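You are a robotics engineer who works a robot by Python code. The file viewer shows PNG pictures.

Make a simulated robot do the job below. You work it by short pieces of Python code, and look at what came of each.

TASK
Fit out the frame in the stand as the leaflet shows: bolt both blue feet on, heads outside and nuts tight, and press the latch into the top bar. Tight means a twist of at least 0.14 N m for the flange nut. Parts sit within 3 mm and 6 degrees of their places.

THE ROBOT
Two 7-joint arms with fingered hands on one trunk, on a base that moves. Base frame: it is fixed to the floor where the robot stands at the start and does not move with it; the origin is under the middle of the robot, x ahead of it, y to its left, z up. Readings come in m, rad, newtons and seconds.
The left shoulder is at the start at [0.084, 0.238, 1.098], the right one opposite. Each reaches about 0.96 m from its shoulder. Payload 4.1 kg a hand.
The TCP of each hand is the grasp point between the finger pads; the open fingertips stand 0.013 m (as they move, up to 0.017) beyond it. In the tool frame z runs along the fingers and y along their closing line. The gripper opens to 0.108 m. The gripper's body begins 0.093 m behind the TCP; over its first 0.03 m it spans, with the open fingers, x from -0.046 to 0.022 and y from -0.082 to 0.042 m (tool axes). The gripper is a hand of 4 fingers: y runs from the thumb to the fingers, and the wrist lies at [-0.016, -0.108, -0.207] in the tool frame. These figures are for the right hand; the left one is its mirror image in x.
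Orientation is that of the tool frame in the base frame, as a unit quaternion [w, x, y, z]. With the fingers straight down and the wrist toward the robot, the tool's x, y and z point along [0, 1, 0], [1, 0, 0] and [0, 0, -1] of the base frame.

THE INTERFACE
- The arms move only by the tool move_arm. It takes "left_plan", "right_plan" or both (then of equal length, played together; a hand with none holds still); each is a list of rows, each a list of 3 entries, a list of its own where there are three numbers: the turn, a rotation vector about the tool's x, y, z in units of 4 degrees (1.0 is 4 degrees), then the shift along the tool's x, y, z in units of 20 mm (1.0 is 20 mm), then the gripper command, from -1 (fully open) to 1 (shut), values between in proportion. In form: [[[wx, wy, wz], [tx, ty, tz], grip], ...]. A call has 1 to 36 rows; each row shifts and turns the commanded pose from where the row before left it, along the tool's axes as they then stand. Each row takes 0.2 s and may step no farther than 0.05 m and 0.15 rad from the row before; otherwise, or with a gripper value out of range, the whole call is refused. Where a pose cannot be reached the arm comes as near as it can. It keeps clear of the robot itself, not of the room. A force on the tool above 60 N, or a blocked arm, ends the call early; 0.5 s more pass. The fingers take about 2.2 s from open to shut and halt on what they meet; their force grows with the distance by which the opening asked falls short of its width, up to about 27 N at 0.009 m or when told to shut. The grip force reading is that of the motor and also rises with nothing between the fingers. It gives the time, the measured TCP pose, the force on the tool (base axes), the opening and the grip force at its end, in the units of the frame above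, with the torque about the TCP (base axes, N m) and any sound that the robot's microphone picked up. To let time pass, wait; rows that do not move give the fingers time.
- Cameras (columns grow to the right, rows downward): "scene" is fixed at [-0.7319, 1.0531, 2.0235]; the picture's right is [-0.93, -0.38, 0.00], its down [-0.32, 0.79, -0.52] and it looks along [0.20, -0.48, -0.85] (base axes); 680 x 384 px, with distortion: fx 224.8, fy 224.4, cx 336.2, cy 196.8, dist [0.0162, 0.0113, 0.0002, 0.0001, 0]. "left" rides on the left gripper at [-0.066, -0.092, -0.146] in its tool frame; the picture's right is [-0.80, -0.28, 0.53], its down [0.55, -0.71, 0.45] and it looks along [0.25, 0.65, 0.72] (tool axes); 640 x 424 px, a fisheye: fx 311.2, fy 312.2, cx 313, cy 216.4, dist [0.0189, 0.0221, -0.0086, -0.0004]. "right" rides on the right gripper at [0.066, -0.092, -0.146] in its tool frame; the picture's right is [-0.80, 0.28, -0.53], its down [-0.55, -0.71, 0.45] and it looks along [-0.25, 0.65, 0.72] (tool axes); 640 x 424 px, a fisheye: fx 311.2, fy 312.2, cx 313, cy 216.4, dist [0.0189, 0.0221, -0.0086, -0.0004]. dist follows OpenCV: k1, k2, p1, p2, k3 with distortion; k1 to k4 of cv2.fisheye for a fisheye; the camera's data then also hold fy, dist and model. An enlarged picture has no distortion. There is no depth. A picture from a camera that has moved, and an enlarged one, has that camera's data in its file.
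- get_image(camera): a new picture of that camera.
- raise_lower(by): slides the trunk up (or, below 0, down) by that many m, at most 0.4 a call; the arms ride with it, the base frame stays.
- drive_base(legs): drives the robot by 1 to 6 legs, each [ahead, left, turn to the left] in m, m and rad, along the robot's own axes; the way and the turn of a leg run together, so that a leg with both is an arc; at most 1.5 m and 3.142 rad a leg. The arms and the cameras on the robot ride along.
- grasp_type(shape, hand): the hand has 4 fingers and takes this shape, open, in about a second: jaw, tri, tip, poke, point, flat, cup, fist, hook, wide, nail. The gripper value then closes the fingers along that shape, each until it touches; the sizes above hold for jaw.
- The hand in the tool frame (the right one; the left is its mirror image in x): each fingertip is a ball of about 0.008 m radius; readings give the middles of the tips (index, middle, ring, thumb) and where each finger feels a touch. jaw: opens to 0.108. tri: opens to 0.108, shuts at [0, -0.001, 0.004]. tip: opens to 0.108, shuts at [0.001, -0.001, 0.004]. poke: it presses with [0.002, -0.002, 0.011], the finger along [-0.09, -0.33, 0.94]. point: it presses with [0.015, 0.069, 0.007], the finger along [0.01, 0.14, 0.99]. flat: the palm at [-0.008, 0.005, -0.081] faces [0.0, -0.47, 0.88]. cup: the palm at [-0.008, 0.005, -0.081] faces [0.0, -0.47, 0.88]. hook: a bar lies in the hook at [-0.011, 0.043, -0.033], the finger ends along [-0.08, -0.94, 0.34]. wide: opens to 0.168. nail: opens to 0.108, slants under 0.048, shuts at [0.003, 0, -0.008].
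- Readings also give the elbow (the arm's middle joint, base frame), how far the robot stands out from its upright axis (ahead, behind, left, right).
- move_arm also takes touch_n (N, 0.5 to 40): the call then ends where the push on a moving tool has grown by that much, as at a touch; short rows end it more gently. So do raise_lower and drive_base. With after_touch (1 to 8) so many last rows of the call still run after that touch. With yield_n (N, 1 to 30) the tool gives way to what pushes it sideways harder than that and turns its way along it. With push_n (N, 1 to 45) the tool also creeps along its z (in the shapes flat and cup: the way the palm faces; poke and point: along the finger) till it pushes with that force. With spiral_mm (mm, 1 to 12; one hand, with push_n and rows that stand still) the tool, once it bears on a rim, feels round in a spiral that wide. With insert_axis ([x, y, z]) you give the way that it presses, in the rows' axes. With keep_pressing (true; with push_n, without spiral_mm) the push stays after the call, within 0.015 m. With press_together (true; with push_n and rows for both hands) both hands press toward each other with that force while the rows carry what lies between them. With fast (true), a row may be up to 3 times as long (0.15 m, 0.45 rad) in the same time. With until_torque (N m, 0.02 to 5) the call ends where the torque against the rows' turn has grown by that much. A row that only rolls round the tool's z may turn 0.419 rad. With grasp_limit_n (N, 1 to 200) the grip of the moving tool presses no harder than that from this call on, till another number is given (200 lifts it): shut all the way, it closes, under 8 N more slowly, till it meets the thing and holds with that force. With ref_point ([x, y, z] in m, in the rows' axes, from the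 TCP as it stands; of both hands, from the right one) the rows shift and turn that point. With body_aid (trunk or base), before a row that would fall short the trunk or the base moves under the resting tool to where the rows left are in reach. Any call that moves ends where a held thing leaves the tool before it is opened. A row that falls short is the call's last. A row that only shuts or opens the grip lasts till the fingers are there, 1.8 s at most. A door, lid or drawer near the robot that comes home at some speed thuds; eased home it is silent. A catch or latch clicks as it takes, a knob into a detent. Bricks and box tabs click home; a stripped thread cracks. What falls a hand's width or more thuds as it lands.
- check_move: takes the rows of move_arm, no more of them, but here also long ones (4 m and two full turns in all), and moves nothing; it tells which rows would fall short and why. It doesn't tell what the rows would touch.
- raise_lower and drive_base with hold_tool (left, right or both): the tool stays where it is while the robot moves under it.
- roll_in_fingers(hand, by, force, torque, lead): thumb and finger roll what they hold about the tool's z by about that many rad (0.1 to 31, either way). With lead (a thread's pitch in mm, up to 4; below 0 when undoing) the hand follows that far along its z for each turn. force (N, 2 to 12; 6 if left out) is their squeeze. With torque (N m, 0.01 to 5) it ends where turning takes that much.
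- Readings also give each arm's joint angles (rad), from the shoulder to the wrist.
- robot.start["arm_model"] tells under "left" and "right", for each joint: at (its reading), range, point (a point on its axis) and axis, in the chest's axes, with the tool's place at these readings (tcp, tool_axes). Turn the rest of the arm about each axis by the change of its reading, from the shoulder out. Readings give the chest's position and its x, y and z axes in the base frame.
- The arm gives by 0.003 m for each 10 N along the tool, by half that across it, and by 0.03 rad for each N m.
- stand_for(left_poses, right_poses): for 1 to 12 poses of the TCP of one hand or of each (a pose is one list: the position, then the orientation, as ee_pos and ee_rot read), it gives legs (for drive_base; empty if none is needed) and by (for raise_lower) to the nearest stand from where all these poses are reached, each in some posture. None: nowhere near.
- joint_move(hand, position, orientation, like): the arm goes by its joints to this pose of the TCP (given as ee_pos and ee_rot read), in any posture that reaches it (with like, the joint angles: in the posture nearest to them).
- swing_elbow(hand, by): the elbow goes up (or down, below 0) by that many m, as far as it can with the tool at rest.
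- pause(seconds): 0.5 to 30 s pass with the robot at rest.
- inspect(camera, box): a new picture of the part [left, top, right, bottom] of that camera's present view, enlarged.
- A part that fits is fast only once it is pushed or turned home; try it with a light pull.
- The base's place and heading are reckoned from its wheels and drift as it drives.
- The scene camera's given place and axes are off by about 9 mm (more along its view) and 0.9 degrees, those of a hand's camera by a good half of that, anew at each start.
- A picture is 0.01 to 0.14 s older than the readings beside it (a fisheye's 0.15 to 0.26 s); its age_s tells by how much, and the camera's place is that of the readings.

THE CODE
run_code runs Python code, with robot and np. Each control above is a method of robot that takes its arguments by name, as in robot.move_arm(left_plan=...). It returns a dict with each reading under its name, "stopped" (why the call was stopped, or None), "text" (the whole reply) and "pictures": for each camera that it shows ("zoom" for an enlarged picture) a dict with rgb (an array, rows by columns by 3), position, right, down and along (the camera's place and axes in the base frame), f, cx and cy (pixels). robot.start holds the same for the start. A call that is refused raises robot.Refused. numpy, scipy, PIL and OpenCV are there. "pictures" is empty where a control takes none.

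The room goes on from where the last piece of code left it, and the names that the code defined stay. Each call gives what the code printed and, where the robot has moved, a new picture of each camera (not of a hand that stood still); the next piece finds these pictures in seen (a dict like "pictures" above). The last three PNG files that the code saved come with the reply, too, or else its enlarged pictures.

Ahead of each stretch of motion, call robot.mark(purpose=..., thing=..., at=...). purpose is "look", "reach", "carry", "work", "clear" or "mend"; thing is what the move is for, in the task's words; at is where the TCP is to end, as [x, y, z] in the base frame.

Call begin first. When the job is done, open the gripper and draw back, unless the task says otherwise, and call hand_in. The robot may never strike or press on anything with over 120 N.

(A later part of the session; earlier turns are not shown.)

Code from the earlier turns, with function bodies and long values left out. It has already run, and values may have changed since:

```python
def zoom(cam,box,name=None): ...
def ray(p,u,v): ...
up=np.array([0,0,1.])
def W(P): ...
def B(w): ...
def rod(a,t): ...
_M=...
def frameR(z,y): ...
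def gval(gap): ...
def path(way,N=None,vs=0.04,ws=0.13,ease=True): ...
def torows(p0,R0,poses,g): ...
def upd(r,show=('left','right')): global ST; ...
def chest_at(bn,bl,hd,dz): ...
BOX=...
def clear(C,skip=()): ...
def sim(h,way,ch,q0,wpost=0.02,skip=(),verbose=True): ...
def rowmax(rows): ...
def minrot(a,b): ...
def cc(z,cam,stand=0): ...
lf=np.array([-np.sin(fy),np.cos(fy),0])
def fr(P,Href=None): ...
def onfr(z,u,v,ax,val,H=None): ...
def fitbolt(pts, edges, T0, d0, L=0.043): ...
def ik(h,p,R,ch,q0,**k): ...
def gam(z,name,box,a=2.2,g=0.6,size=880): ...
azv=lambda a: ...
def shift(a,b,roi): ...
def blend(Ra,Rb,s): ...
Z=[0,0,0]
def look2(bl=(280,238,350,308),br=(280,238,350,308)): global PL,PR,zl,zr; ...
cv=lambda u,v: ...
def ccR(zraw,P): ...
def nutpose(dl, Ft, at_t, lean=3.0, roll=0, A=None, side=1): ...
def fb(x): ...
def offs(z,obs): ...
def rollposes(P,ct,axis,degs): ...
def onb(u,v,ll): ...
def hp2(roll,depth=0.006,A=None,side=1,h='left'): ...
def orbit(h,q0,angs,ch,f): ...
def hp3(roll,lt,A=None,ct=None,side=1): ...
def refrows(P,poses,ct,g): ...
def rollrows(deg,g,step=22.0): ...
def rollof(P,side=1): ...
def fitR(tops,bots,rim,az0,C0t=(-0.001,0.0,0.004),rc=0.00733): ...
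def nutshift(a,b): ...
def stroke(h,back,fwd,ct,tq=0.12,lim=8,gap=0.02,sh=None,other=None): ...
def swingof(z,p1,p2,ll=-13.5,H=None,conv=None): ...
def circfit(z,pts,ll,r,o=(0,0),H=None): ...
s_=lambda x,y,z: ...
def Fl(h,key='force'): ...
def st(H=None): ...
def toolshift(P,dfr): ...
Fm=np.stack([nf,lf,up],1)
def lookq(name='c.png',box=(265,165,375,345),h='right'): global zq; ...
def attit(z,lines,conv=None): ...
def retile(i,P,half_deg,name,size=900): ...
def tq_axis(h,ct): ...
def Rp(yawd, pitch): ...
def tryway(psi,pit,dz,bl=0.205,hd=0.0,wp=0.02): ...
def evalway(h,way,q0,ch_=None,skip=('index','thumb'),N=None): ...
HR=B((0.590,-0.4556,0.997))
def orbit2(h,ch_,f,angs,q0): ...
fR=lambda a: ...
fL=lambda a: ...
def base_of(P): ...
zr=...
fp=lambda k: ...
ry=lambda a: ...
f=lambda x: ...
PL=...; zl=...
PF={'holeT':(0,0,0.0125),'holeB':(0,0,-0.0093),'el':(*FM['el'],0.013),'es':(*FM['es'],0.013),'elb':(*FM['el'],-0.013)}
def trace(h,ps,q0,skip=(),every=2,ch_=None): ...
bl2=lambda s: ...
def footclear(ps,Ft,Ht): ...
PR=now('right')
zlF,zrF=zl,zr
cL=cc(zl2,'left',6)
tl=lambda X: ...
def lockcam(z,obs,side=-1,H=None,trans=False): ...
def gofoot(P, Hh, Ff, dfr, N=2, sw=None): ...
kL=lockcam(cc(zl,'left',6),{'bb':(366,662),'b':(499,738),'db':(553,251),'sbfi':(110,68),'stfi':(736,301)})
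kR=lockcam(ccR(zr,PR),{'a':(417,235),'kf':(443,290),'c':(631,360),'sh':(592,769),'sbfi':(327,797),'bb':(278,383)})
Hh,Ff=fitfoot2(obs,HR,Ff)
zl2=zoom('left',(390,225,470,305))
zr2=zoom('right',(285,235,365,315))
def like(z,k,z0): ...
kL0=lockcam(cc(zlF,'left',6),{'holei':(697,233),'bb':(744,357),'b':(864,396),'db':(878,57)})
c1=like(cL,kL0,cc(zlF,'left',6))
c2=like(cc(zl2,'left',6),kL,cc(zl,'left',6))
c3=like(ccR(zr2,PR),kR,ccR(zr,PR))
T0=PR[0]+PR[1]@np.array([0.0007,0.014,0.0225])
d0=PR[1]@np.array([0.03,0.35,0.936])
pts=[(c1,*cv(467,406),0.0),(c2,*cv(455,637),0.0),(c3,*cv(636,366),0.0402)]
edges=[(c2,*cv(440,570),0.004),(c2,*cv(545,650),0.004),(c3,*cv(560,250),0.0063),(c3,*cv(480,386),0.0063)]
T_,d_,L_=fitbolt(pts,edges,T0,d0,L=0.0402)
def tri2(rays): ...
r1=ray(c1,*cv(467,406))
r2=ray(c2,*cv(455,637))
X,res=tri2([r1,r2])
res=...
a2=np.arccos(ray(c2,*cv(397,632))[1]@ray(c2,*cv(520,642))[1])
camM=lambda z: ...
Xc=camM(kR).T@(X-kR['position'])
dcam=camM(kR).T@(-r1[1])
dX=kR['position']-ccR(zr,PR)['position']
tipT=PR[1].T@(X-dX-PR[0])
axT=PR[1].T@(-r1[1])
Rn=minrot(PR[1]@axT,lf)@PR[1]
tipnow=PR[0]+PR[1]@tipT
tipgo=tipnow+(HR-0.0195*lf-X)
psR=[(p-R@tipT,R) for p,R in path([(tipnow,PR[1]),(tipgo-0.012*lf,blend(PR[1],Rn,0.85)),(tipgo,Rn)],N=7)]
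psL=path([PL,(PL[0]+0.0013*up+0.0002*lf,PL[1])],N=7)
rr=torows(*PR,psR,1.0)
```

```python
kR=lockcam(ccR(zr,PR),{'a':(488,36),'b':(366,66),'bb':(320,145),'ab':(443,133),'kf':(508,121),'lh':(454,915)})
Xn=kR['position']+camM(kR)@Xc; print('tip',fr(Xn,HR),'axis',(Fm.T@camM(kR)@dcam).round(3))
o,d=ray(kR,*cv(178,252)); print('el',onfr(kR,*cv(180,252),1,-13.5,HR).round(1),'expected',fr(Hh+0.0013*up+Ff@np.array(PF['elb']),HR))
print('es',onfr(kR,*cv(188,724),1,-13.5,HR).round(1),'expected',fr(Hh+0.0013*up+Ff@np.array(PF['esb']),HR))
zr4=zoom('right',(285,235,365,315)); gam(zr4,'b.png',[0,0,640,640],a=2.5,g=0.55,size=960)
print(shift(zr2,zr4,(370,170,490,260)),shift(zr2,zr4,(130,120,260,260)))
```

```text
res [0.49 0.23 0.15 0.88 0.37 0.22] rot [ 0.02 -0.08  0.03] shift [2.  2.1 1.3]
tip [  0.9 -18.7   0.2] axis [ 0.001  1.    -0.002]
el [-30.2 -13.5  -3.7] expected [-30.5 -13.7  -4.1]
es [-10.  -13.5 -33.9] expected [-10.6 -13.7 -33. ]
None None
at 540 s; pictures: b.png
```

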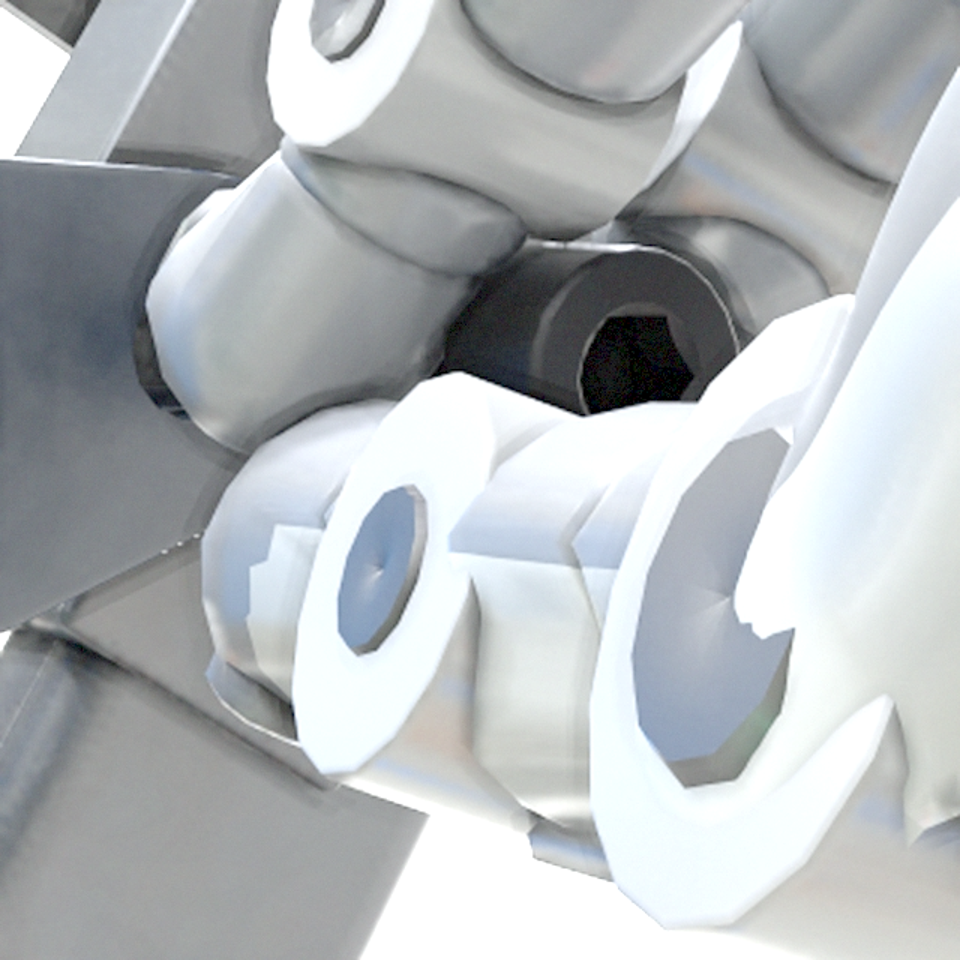

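```python
d1=toolshift(PR,(-0.6,2.5,0)); d=toolshift(PR,(0,2.5,0))
r=upd(robot.move_arm(right_plan=[[Z,s_(*d1),1.0]]+[[Z,s_(*d),1.0]]*8,touch_n=1.8)); 
P0=PR; look2((310,190,420,300),(285,235,365,315)); print('advanced',fr(PR[0],P0[0]),Fl('right'),Fl('left'))
```

```text
t 545.2 stopped: None
left W [ 0.5529 -0.4342  0.9687] F(W) [ 0.8265  0.4085 -1.3   ] T(W) [-0.0049 -0.0194  0.01  ] gap 0.035 gf 10.3 elbowW [0.4054 0.0815 1.0718] q [1.22, 0.819, -1.168, 1.759, -1.449, 0.679, -1.037]
right W [ 0.585  -0.4648  0.9892] F(W) [0.1216 0.0722 0.1   ] T(W) [0.0146 0.0169 0.02  ] gap 0.0022 gf 4.3 elbowW [ 0.2852 -0.8535  0.9238] q [0.562, 0.908, -0.688, 1.646, -0.124, 0.895, 1.278]
  > left_touch: [[0.0007, 0.0197, 0.0039], -, -, [0.0025, -0.0214, 0.0032]]
  > right_touch: [-, [-0.0051, 0.0063, 0.0006], -, -]
  > right joints allow a turn about the tool's z of: [4.189, -4.887]
advanced [-0.1 22.6  0.5] [0.12 0.07 0.1 ] [ 0.83  0.39 -1.3 ]
at 546 s; pictures: scene, right, a.png, b.png
```

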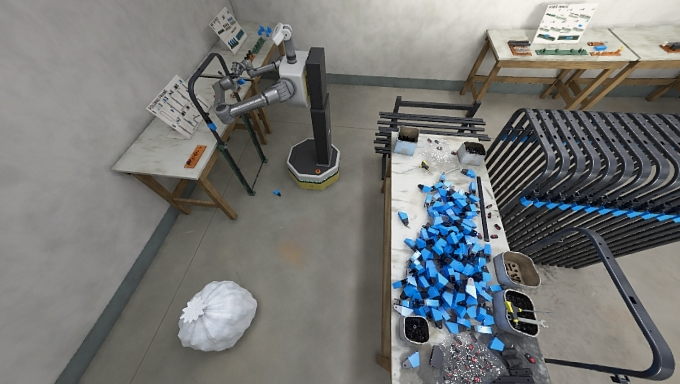

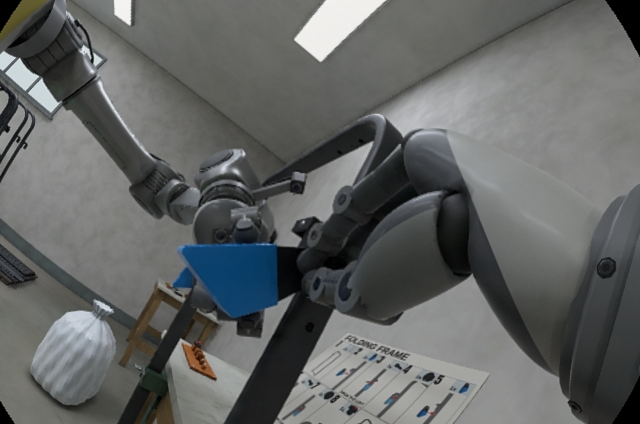

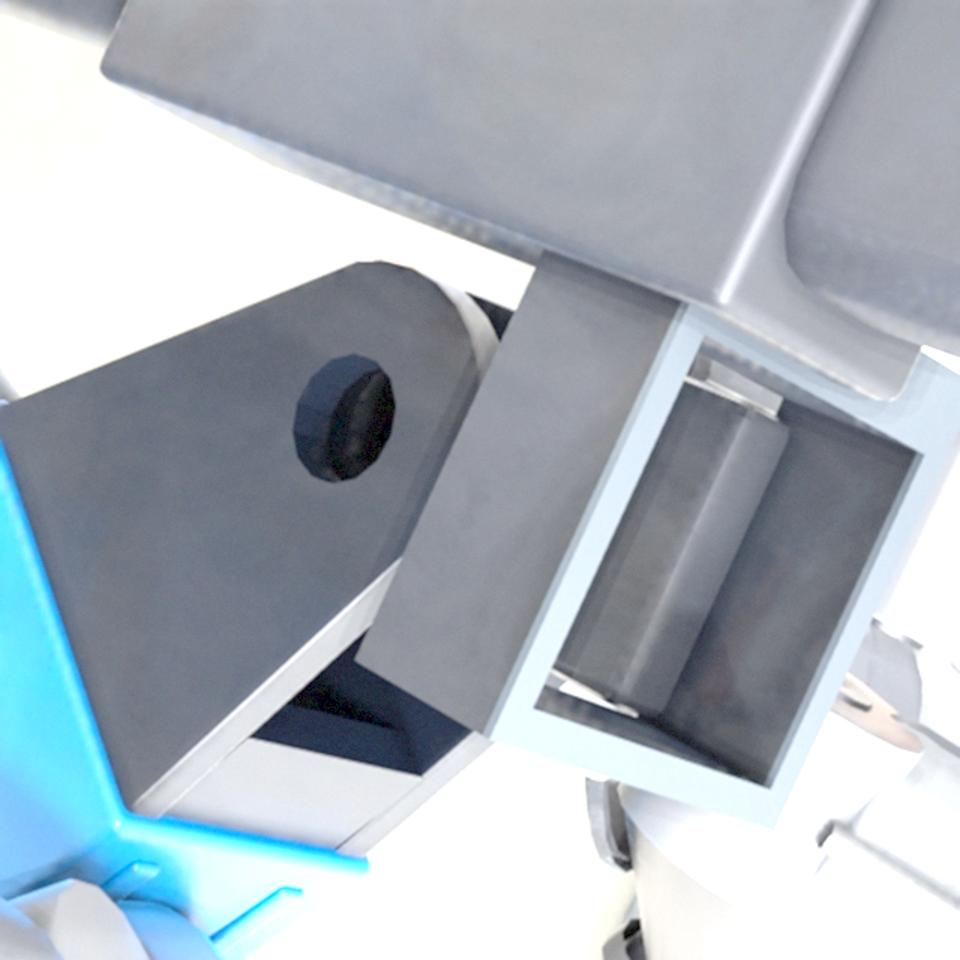

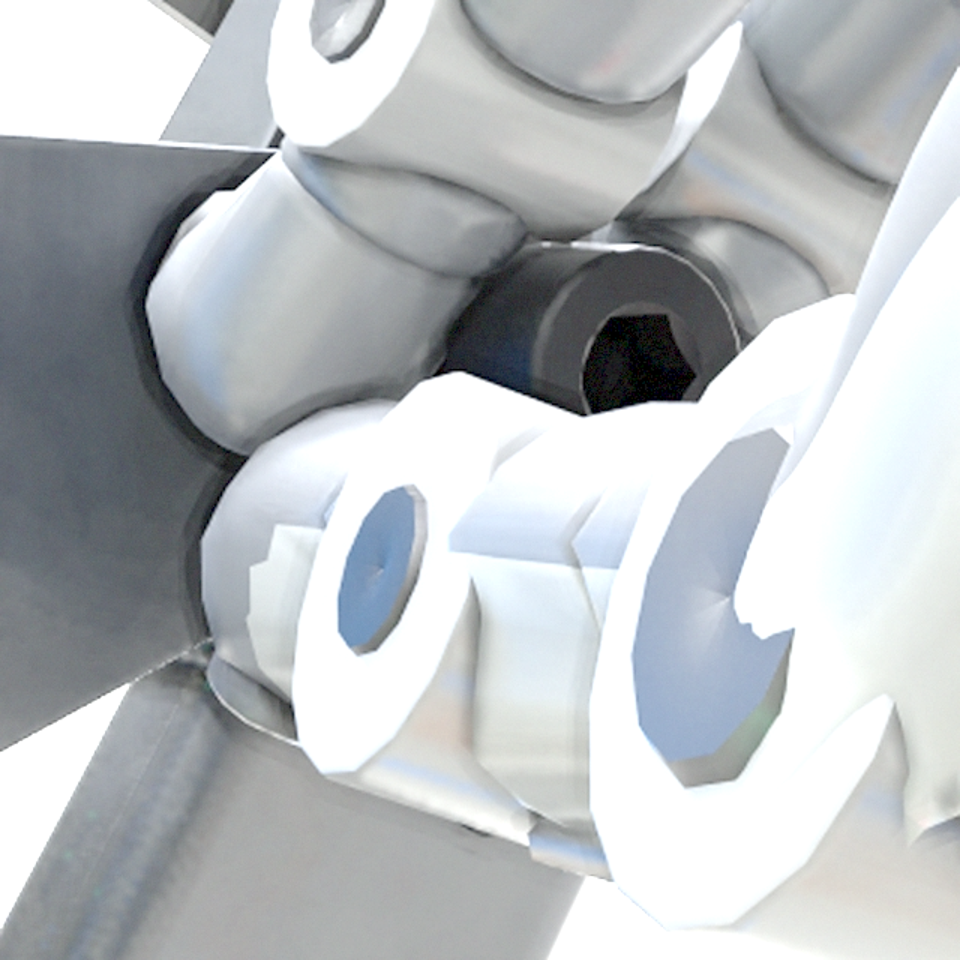

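```python
tipnow=PR[0]+PR[1]@tipT; hdnow=tipnow-0.0402*lf; print(fr(tipnow,HR),fr(PR[0],HR))
RB=frameR(lf,up); Pq=(hdnow-0.017*lf-0.0012*up-RB@np.array([0,0.001,0]),RB)
ps=[(PR[0]-0.001*lf,PR[1]),(PR[0]-0.004*lf+0.002*up,PR[1]),(PR[0]-0.013*lf+0.004*up,blend(PR[1],RB,0.2)),(PR[0]-0.022*lf+0.005*up,blend(PR[1],RB,0.5)),(Pq[0]-0.001*lf,blend(PR[1],RB,0.8)),Pq]
rr=torows(*PR,ps,[gval(0.016),gval(0.028),gval(0.028),gval(0.028),gval(0.028),gval(0.012)])+[[Z,Z,gval(0.0035)]]; print(rowmax(rr))
robot.mark(purpose='work',thing='bolt',at=base_of(Pq[0]+0.022*lf))
r=upd(robot.move_arm(right_plan=rr))
look2((310,190,420,300),(255,225,355,325))
```

```text
[-0.9  1.1 -1. ] [ -0.6 -27.1  -6.9]
(np.float64(0.10876985138624487), np.float64(0.009219544457292887))
t 549.3 stopped: None
left W [ 0.5529 -0.4342  0.9686] F(W) [ 0.703 -0.076 -0.3  ] T(W) [-0.0363  0.0196  0.02  ] gap 0.0339 gf 9.4 elbowW [0.4054 0.0815 1.0718] q [1.22, 0.819, -1.169, 1.759, -1.45, 0.681, -1.037]
right W [ 0.5846 -0.4916  0.9948] F(W) [-0.2926 -0.3382 -0.2   ] T(W) [-0.0243 -0.0144  0.02  ] gap 0.0044 gf 0.0 elbowW [ 0.2816 -0.8144  0.877 ] q [0.51, 0.747, -0.623, 1.485, 0.052, 1.183, 1.199]
  > left_touch: [[0.0009, 0.0194, 0.0041], -, -, [0.0018, -0.021, 0.0031]]
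  > right joints allow a turn about the tool's z of: [2.094, -5.061]
at 550 s; pictures: scene, right, a.png, b.png
```

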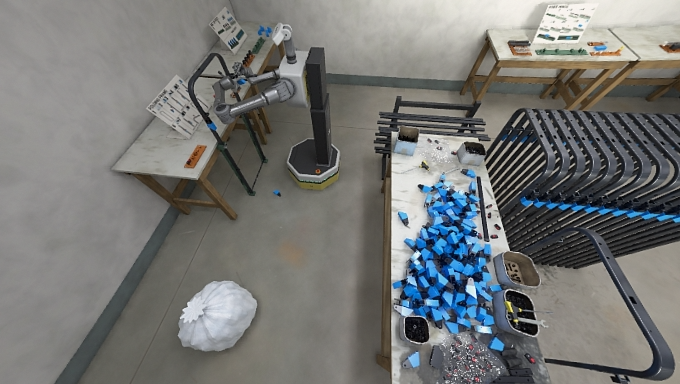

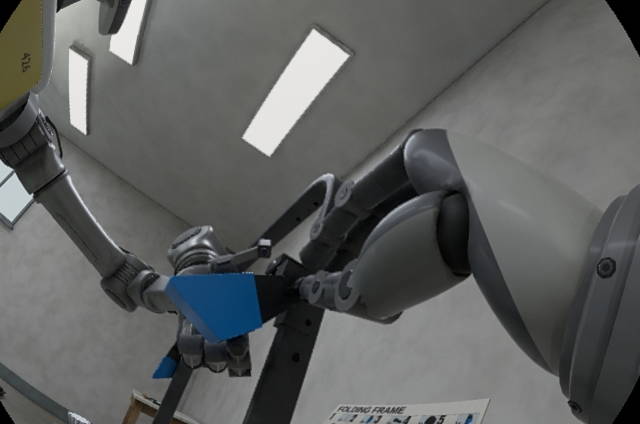

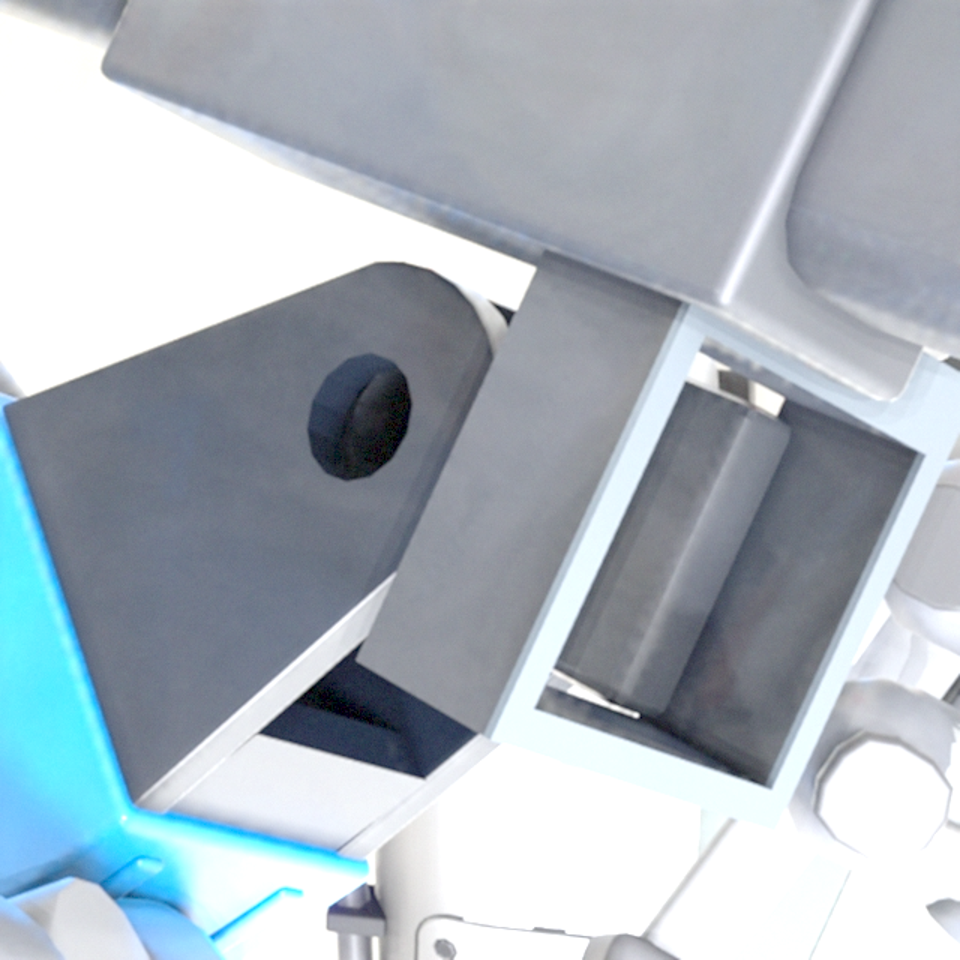

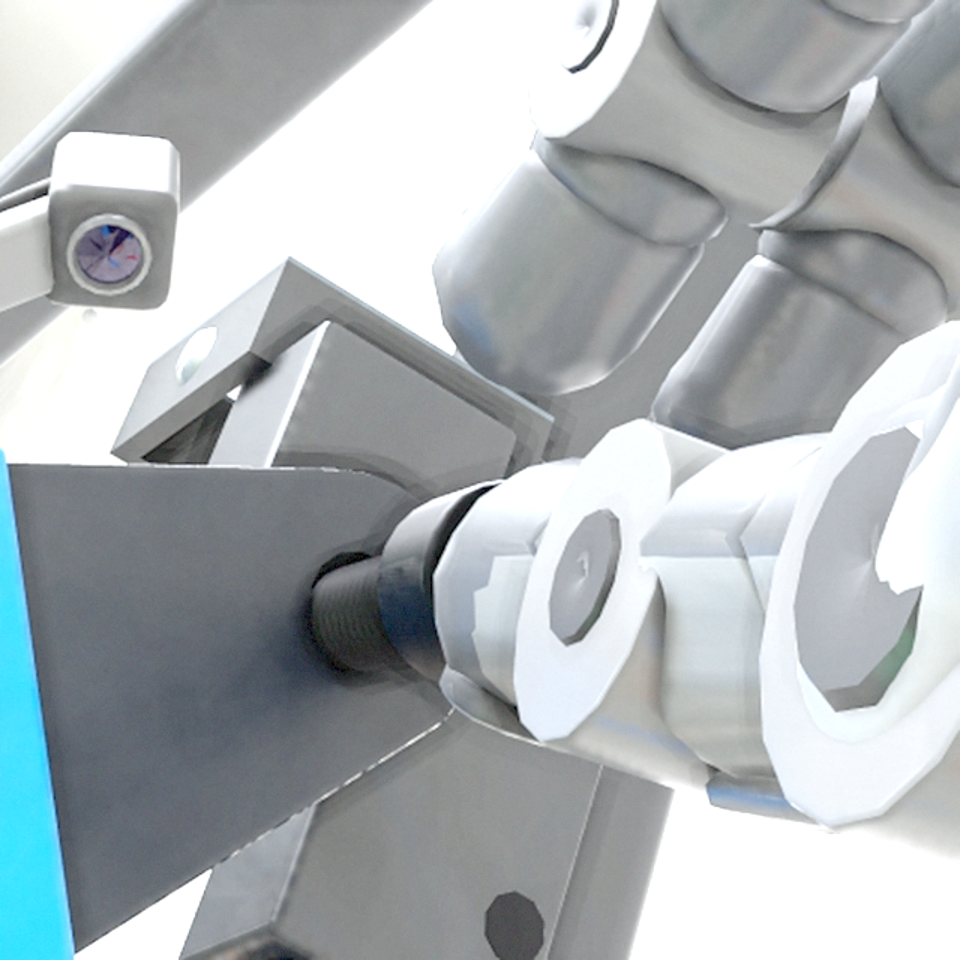

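```python
d=toolshift(PR,(0,3.0,0)); P0=PR
r=upd(robot.move_arm(right_plan=[[Z,Z,1.0]]+[[Z,s_(*d),1.0]]*10,touch_n=4,grasp_limit_n=5))
look2((310,190,420,300),(255,225,355,325)); print('advanced',fr(PR[0],P0[0]),fr(PR[0],HR),Fl('right'),Fl('left'))
```

```text
t 555.1 stopped: stopped in row 8 (right hand): the force on the tool changed by as much as was asked; the commanded pose now lies on the row's line, as far along as the tool got
left W [ 0.5528 -0.434   0.9686] F(W) [ 0.6346  0.8702 -0.8   ] T(W) [0.0219 0.0048 0.02  ] gap 0.034 gf 9.8 elbowW [0.4054 0.0815 1.0718] q [1.22, 0.819, -1.169, 1.761, -1.45, 0.681, -1.037]
right W [ 0.5841 -0.4798  0.9956] F(W) [ 0.4085 -0.8265  1.3   ] T(W) [-0.0219 -0.0048  0.01  ] gap 0.0002 gf 4.4 elbowW [ 0.2831 -0.8092  0.8718] q [0.515, 0.73, -0.63, 1.496, 0.045, 1.161, 1.192]
  > left_touch: [[0.0009, 0.0184, 0.004], -, -, [0.0023, -0.0212, 0.0034]]
  > right joints allow a turn about the tool's z of: [2.269, -5.061]
  > stopped in row 8 (right hand): the force on the tool changed by as much as was asked; the commanded pose now lies on the row's line, as far along as the tool got
advanced [-0.9 12.8  1.2] [ -1.9 -41.7  -1.4] [ 0.39 -0.83  1.3 ] [ 0.65  0.86 -0.8 ]
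at 556 s; pictures: scene, right, a.png, b.png
```

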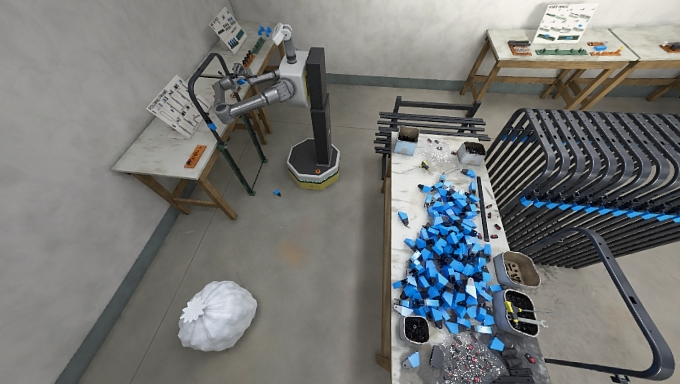

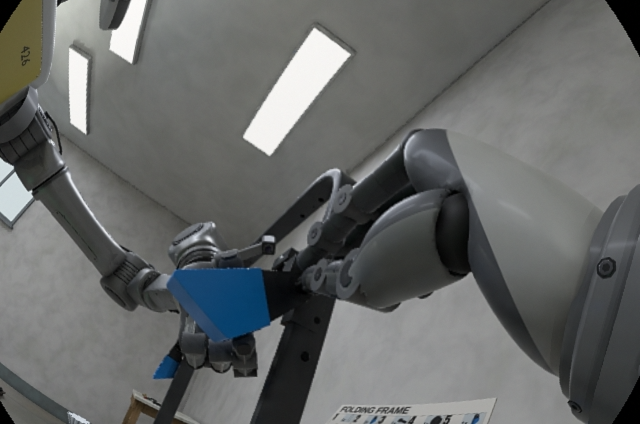

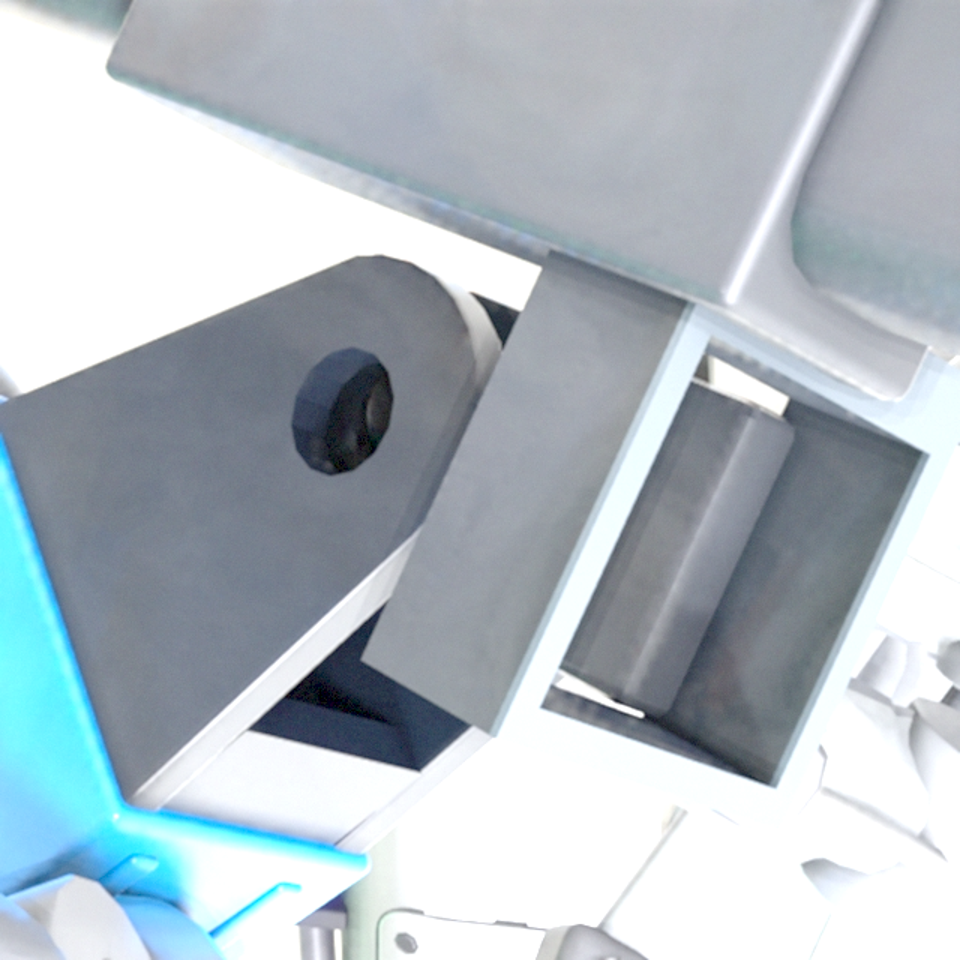

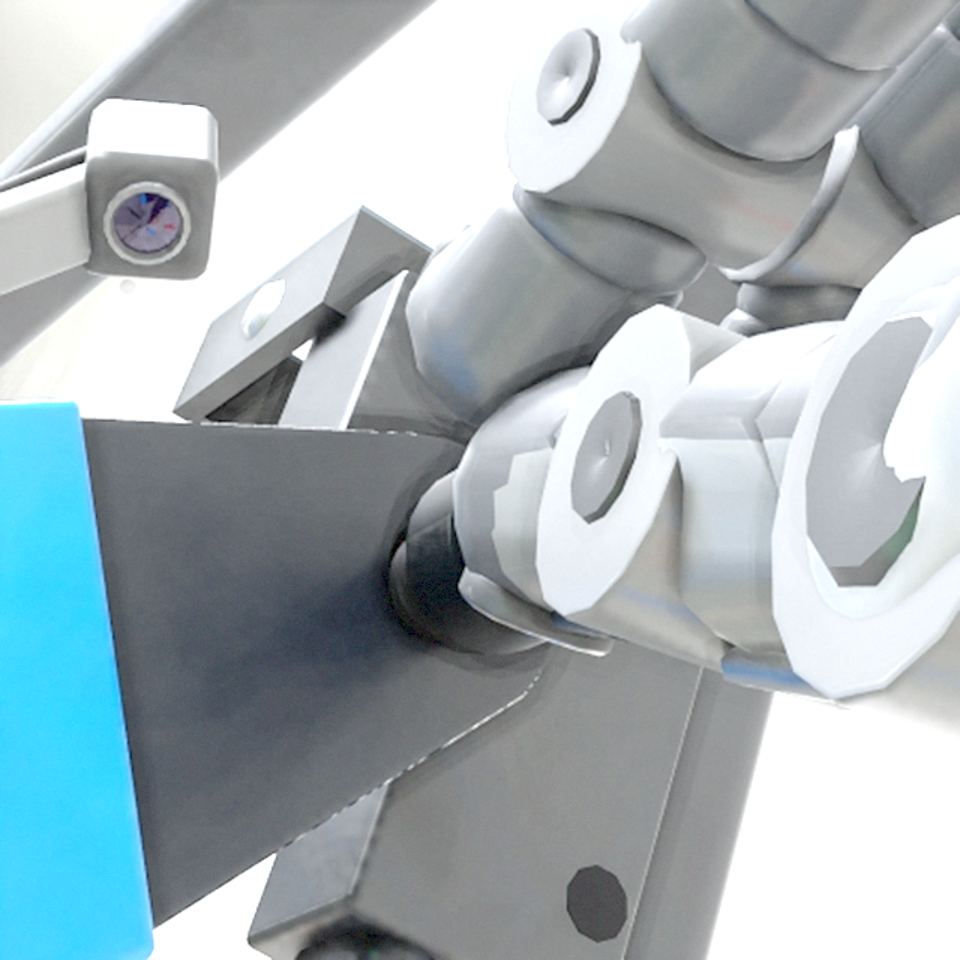

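```python
dl=toolshift(PL,(0,0,0.7)); dr=toolshift(PR,(0.4,0,0.8)); P0=PR
r=upd(robot.move_arm(left_plan=[[Z,s_(*dl),1.0]]*2,right_plan=[[Z,s_(*dr),1.0]]*2),show=())
d=toolshift(PR,(0,2.5,0))
r=upd(robot.move_arm(right_plan=[[Z,s_(*d),1.0]]*7,touch_n=4))
look2((310,190,420,300),(255,225,355,325)); print('advanced',fr(PR[0],P0[0]),fr(PR[0],HR),Fl('right'),Fl('left'))
```

```text
t 559.8 stopped: None
  > left_touch: [[0.0007, 0.0186, 0.0038], -, -, [0.0018, -0.0197, 0.0025]]
  > left joints allow a turn about the tool's z of: [3.665, -6.283]
  > right joints allow a turn about the tool's z of: [2.269, -5.061]
t 561.1 stopped: stopped in row 3 (right hand): the force on the tool changed by as much as was asked; the commanded pose now lies on the row's line, as far along as the tool got
left W [ 0.5542 -0.4337  0.9696] F(W) [-0.9234 -0.3838  0.2   ] T(W) [-0.0169  0.0146  0.01  ] gap 0.034 gf 9.9 elbowW [0.4035 0.085  1.0694] q [1.22, 0.82, -1.168, 1.761, -1.447, 0.681, -1.038]
right W [ 0.5843 -0.4762  0.9945] F(W) [ 0.7999 -0.1007  0.6   ] T(W) [-0.0243 -0.0144  0.    ] gap 0.0002 gf 5.4 elbowW [ 0.2864 -0.805   0.871 ] q [0.518, 0.728, -0.632, 1.494, 0.045, 1.157, 1.192]
  > left_touch: [[0.0014, 0.0187, 0.0046], -, -, [0.0027, -0.0196, 0.003]]
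  > right joints allow a turn about the tool's z of: [2.269, -5.061]
  > stopped in row 3 (right hand): the force on the tool changed by as much as was asked; the commanded pose now lies on the row's line, as far along as the tool got
advanced [ 1.8  2.5 -0.4] [ -0.1 -39.2  -1.8] [ 0.8  -0.12  0.6 ] [-0.93 -0.36  0.2 ]
at 562 s; pictures: scene, a.png, b.png
```

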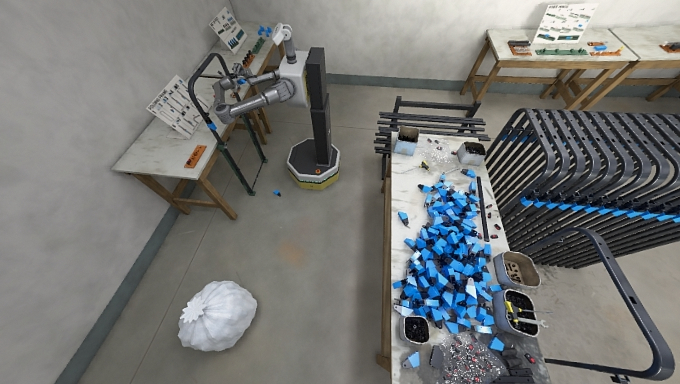

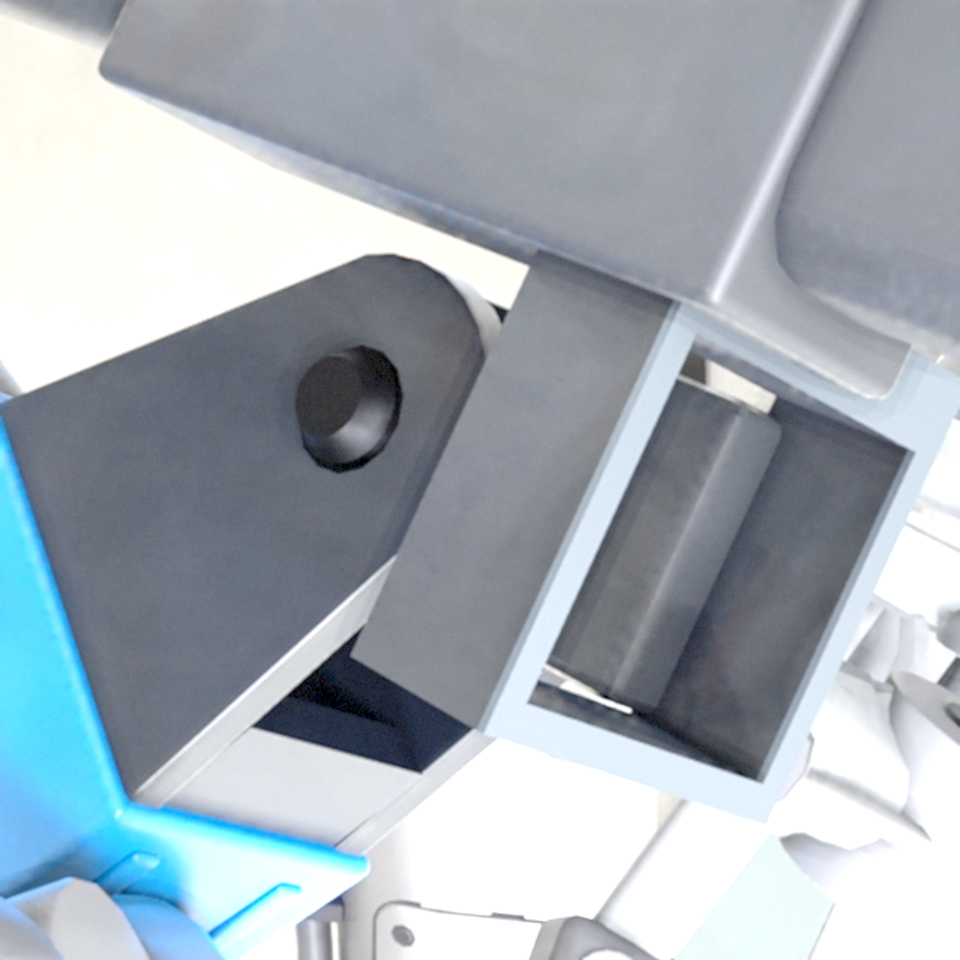

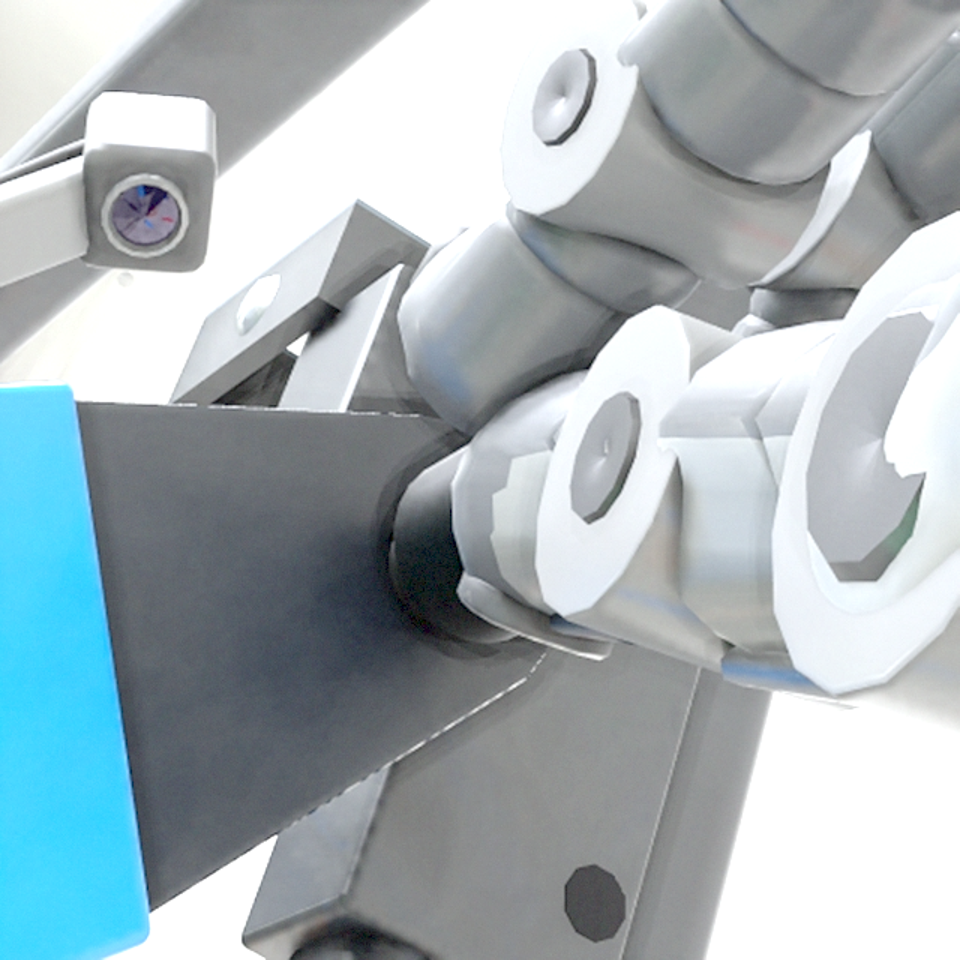

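```python
d=toolshift(PR,(0,2.5,0)); P0=PR
r=upd(robot.move_arm(right_plan=[[Z,s_(*d),1.0]]*5,touch_n=6))
look2((310,190,420,300),(255,225,355,325)); print('advanced',fr(PR[0],P0[0]),fr(PR[0],HR),Fl('right'),Fl('left'))
```

```text
t 566.6 stopped: stopped in row 5 (right hand): the force on the tool changed by as much as was asked; the commanded pose now lies on the row's line, as far along as the tool got
left W [ 0.5549 -0.4319  0.9687] F(W) [ 0.2394 -0.6802 -0.9   ] T(W) [0.0049 0.0194 0.03  ] gap 0.0339 gf 10.4 elbowW [0.4031 0.0851 1.0741] q [1.22, 0.82, -1.166, 1.761, -1.447, 0.682, -1.04]
right W [ 0.5855 -0.4678  0.9949] F(W) [-0.0988 -0.3876  0.    ] T(W) [0.0315 0.0023 0.01  ] gap 0.0002 gf 5.1 elbowW [ 0.2871 -0.8002  0.8686] q [0.522, 0.716, -0.637, 1.499, 0.04, 1.143, 1.187]
  > left_touch: [[0.001, 0.0193, 0.004], -, -, [0.0013, -0.0196, 0.0029]]
  > right joints allow a turn about the tool's z of: [4.363, -5.061]
  > stopped in row 5 (right hand): the force on the tool changed by as much as was asked; the commanded pose now lies on the row's line, as far along as the tool got
advanced [-0.4  7.1  0.2] [ -0.5 -32.2  -1.6] [-0.11 -0.39  0.  ] [ 0.23 -0.69 -0.9 ]
at 567 s; pictures: scene, right, a.png, b.png
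```

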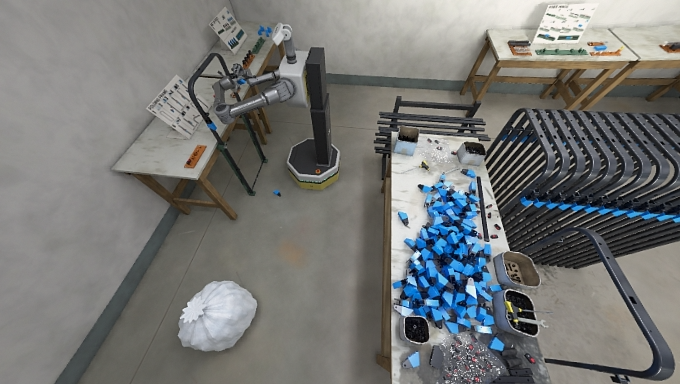

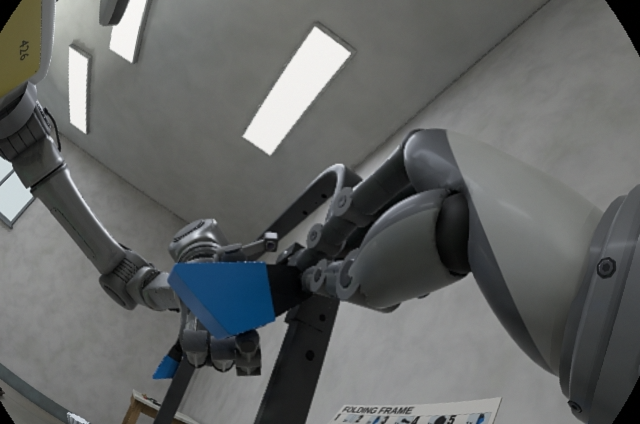

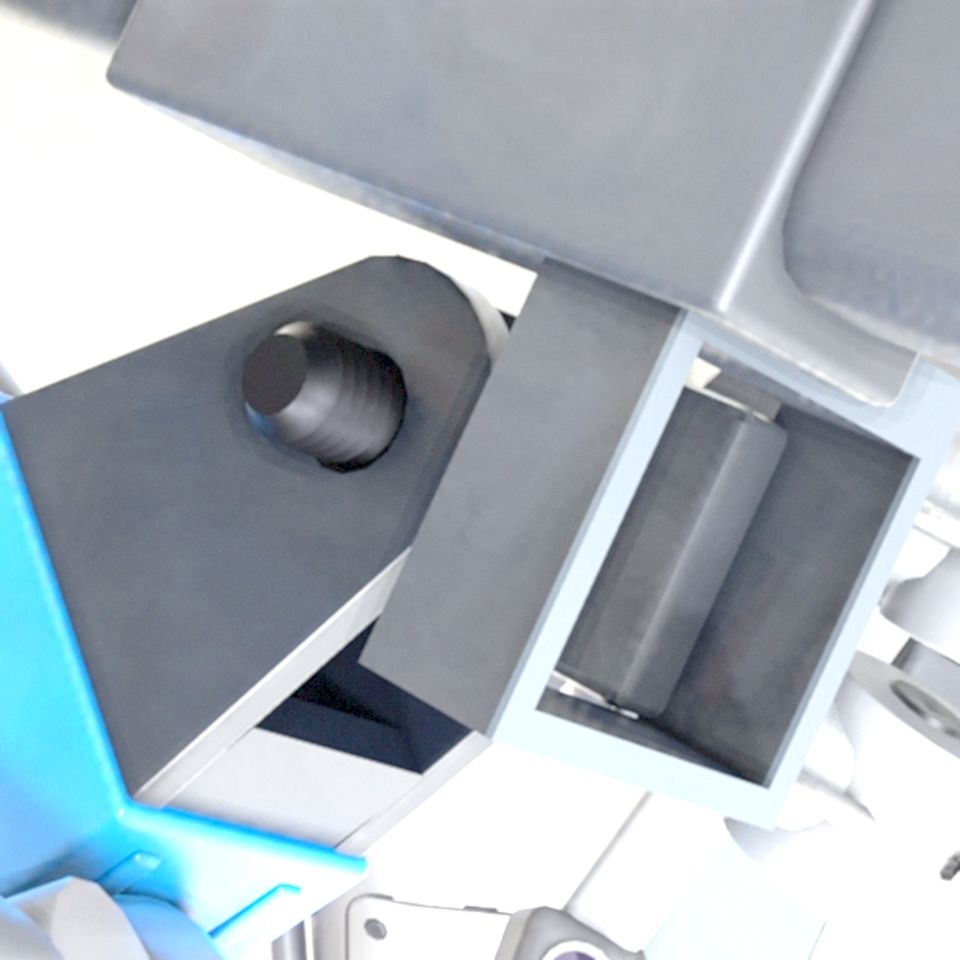

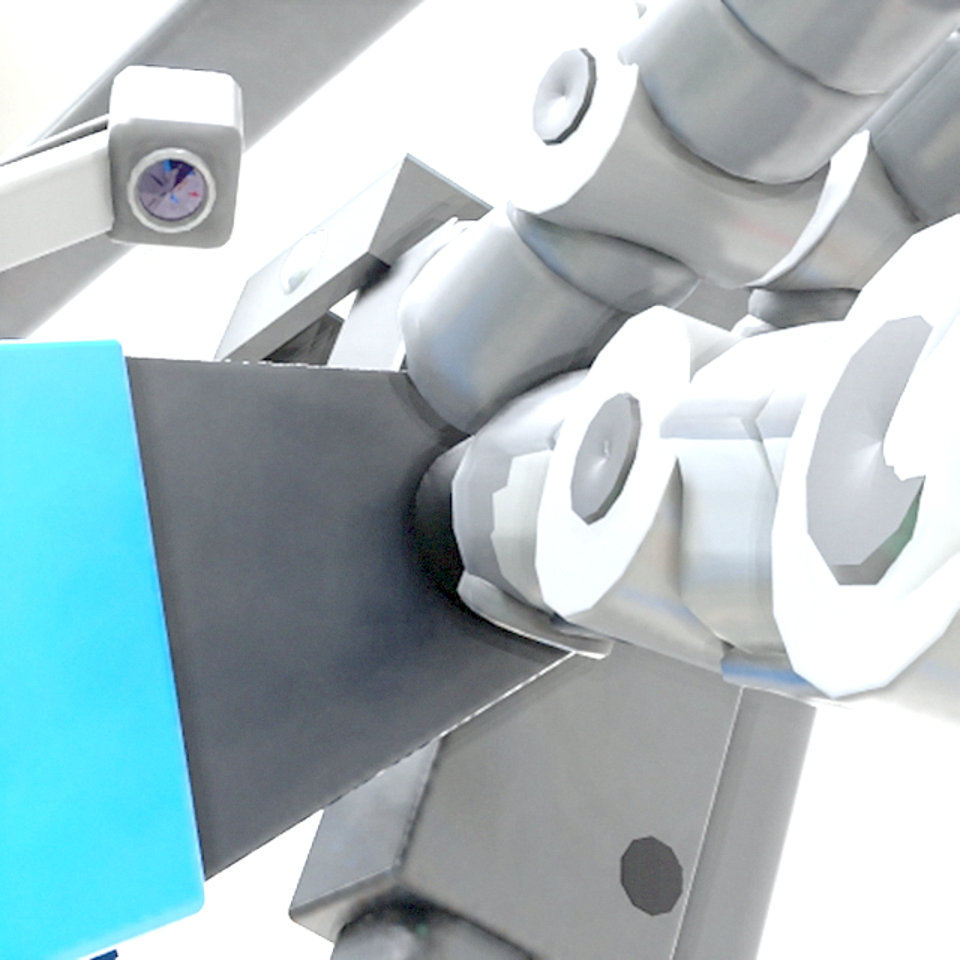

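```python
NT=B((0.7485,0.1684,0.7757))
def nailposeR(c,phi,h=0,roll=4,off=(0.002,-0.0008)):
    R=frameR(-up,azv(phi))@rod(np.array([0,0,1.]),np.radians(2.0))@rod(np.array([1.,0,0]),np.radians(-4.0))@rod(np.array([0,1.,0]),np.radians(roll))
    return c+h*up-R@np.array([off[0],off[1],0.0008]),R
Pn=nailposeR(NT-0.0067*up,-11); print(W(Pn[0]),[W(Pn[1][:,i]).round(3) for i in range(3)])
def trynut(bl,hd,dz,bn=0.004,phi=-11):
    c=chest_at(bn,bl,hd,dz); P_=nailposeR(NT-0.0067*up,phi)
    way=[(B((0.55,0.155,0.925)),Rp(25,40)),(B((0.66,0.19,0.86)),Rp(phi+4,19)),(P_[0]+0.04*up,P_[1]),P_]
    q0=ik('right',*way[0],c,[0.5,0.8,-0.85,2.3,-0.2,-0.9,1.1],it=60,wpost=0.02)[0]
    q,out=sim('right',way,c,q0,skip=('index','thumb','fist'),verbose=False); rng=_M['right']['rng']
    cl=min([clear(C,('index','thumb','fist')) for q_,C in out],key=lambda x:x[0])
    return float(cl[0]),cl[1:],q.round(2),'m %.2f'%min(np.minimum(q_-rng[:,0],rng[:,1]-q_).min() for q_,C in out),W(out[-1][1]['elbow'][0]).round(2)
for bl,hd in ((0.05,0),(0.12,0),(0.2,0),(0.3,0),(0.4,0),(0.3,-20),(0.15,-15)):
    for dz in (0.015,0.08): print(bl,hd,dz,*trynut(bl,hd,dz))
```

```text
[0.7488 0.1662 0.7697] [array([0.22 , 0.973, 0.07 ]), array([ 0.972, -0.224,  0.07 ]), array([ 0.083,  0.052, -0.995])]
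0.05 0 0.015 0.016 ('palm', 'sockB') [ 0.97 -0.12 -0.75  1.04 -0.03 -1.41  1.24] m 0.28 [ 0.39 -0.07  0.9 ]
0.05 0 0.08 0.016 ('palm', 'sockB') [ 0.9  -0.18 -0.74  0.88 -0.12 -1.26  1.27] m 0.23 [ 0.37 -0.06  0.95]
0.12 0 0.015 0.016 ('palm', 'sockB') [ 0.88  0.03 -0.75  1.25  0.02 -1.47  1.19] m 0.27 [ 0.39 -0.06  0.88]
0.12 0 0.08 0.016 ('palm', 'sockB') [ 0.81 -0.03 -0.74  1.12 -0.08 -1.32  1.2 ] m 0.38 [ 0.37 -0.05  0.92]
0.2 0 0.015 0.016 ('palm', 'sockB') [ 0.82  0.21 -0.76  1.44  0.11 -1.48  1.17] m 0.14 [ 0.38 -0.06  0.87]
0.2 0 0.08 0.016 ('palm', 'sockB') [ 0.73  0.15 -0.74  1.31  0.   -1.34  1.15] m 0.26 [ 0.36 -0.04  0.91]
0.3 0 0.015 0.016 ('palm', 'sockB') [ 0.77  0.45 -0.78  1.59  0.25 -1.43  1.17] m 0.07 [ 0.37 -0.05  0.88]
0.3 0 0.08 0.016 ('palm', 'sockB') [ 0.68  0.37 -0.75  1.46  0.14 -1.3   1.13] m 0.19 [ 0.35 -0.03  0.91]
0.4 0 0.015 0.016 ('palm', 'sockB') [ 0.73  0.69 -0.79  1.65  0.39 -1.3   1.16] m 0.11 [ 0.35 -0.03  0.91]
0.4 0 0.08 0.016 ('palm', 'sockB') [ 0.65  0.6  -0.77  1.53  0.28 -1.19  1.13] m 0.23 [ 0.33 -0.01  0.94]
0.3 -20 0.015 0.016 ('palm', 'sockB') [ 1.04  0.07 -0.99  1.17  0.32 -1.22  1.11] m 0.31 [ 0.33 -0.01  0.92]
0.3 -20 0.08 0.016 ('palm', 'sockB') [ 0.95 -0.01 -0.97  1.02  0.22 -1.09  1.08] m 0.40 [0.32 0.02 0.96]
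0.15 -15 0.015 0.016 ('palm', 'sockB') [ 1.05 -0.18 -0.91  0.97  0.14 -1.28  1.18] m 0.22 [ 0.35 -0.04  0.92]
0.15 -15 0.08 0.016 ('palm', 'sockB') [ 0.98 -0.24 -0.89  0.8   0.04 -1.12  1.18] m 0.16 [ 0.34 -0.02  0.97]
at 567 s; pictures: none, as the robot has not moved
```

```python
BOX['sockB']=([0.733,0.177,0.76],[0.755,0.198,0.788])
BOX['footR']=([0.566,-0.469,0.91],[0.619,-0.442,1.005]); BOX['headR']=([0.583,-0.477,0.989],[0.597,-0.434,1.004])
for bl,hd in ((-0.02,0),(0.05,0),(0.12,0),(0.2,0),(0.3,0),(0.2,-12),(0.3,-20)):
    for dz in (0.015,0.06): print(bl,hd,dz,*trynut(bl,hd,dz))
```

```text
-0.02 0 0.015 0.019 ('fore', 'footL') [ 1.11 -0.28 -0.75  0.72 -0.02 -1.3   1.32] m 0.12 [ 0.38 -0.07  0.94]
-0.02 0 0.06 0.025 ('fore', 'footL') [ 1.09 -0.33 -0.75  0.57 -0.07 -1.17  1.35] m 0.07 [ 0.37 -0.06  0.98]
0.05 0 0.015 0.019 ('fore', 'footL') [ 0.97 -0.12 -0.75  1.04 -0.03 -1.41  1.24] m 0.28 [ 0.39 -0.07  0.9 ]
0.05 0 0.06 0.025 ('fore', 'footL') [ 0.92 -0.16 -0.74  0.94 -0.09 -1.31  1.25] m 0.24 [ 0.37 -0.06  0.93]
0.12 0 0.015 0.02 ('fore', 'footL') [ 0.88  0.03 -0.75  1.25  0.02 -1.47  1.19] m 0.27 [ 0.39 -0.06  0.88]
0.12 0 0.06 0.027 ('fore', 'footL') [ 0.82 -0.01 -0.74  1.16 -0.05 -1.37  1.19] m 0.34 [ 0.37 -0.05  0.91]
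0.2 0 0.015 0.02 ('fore', 'footL') [ 0.82  0.21 -0.76  1.44  0.11 -1.48  1.17] m 0.14 [ 0.38 -0.06  0.87]
0.2 0 0.06 0.029 ('fore', 'footL') [ 0.76  0.17 -0.75  1.35  0.03 -1.38  1.16] m 0.22 [ 0.37 -0.05  0.89]
0.3 0 0.015 0.024 ('fore', 'footL') [ 0.77  0.45 -0.78  1.59  0.25 -1.43  1.17] m 0.07 [ 0.37 -0.05  0.88]
0.3 0 0.06 0.032 ('fore', 'footL') [ 0.7   0.4  -0.76  1.5   0.17 -1.34  1.14] m 0.15 [ 0.36 -0.04  0.9 ]
0.2 -12 0.015 0.031 ('fore', 'footL') [ 0.97  0.   -0.89  1.18  0.16 -1.34  1.16] m 0.29 [ 0.36 -0.04  0.9 ]
0.2 -12 0.06 0.035 ('palm', 'sockB') [ 0.91 -0.04 -0.88  1.08  0.09 -1.25  1.15] m 0.36 [ 0.35 -0.03  0.93]
0.3 -20 0.015 0.035 ('palm', 'sockB') [ 1.04  0.07 -0.99  1.17  0.32 -1.22  1.11] m 0.31 [ 0.33 -0.01  0.92]
0.3 -20 0.06 0.035 ('palm', 'sockB') [ 0.98  0.02 -0.97  1.07  0.25 -1.13  1.09] m 0.37 [0.32 0.01 0.95]
at 567 s; pictures: none, as the robot has not moved
```

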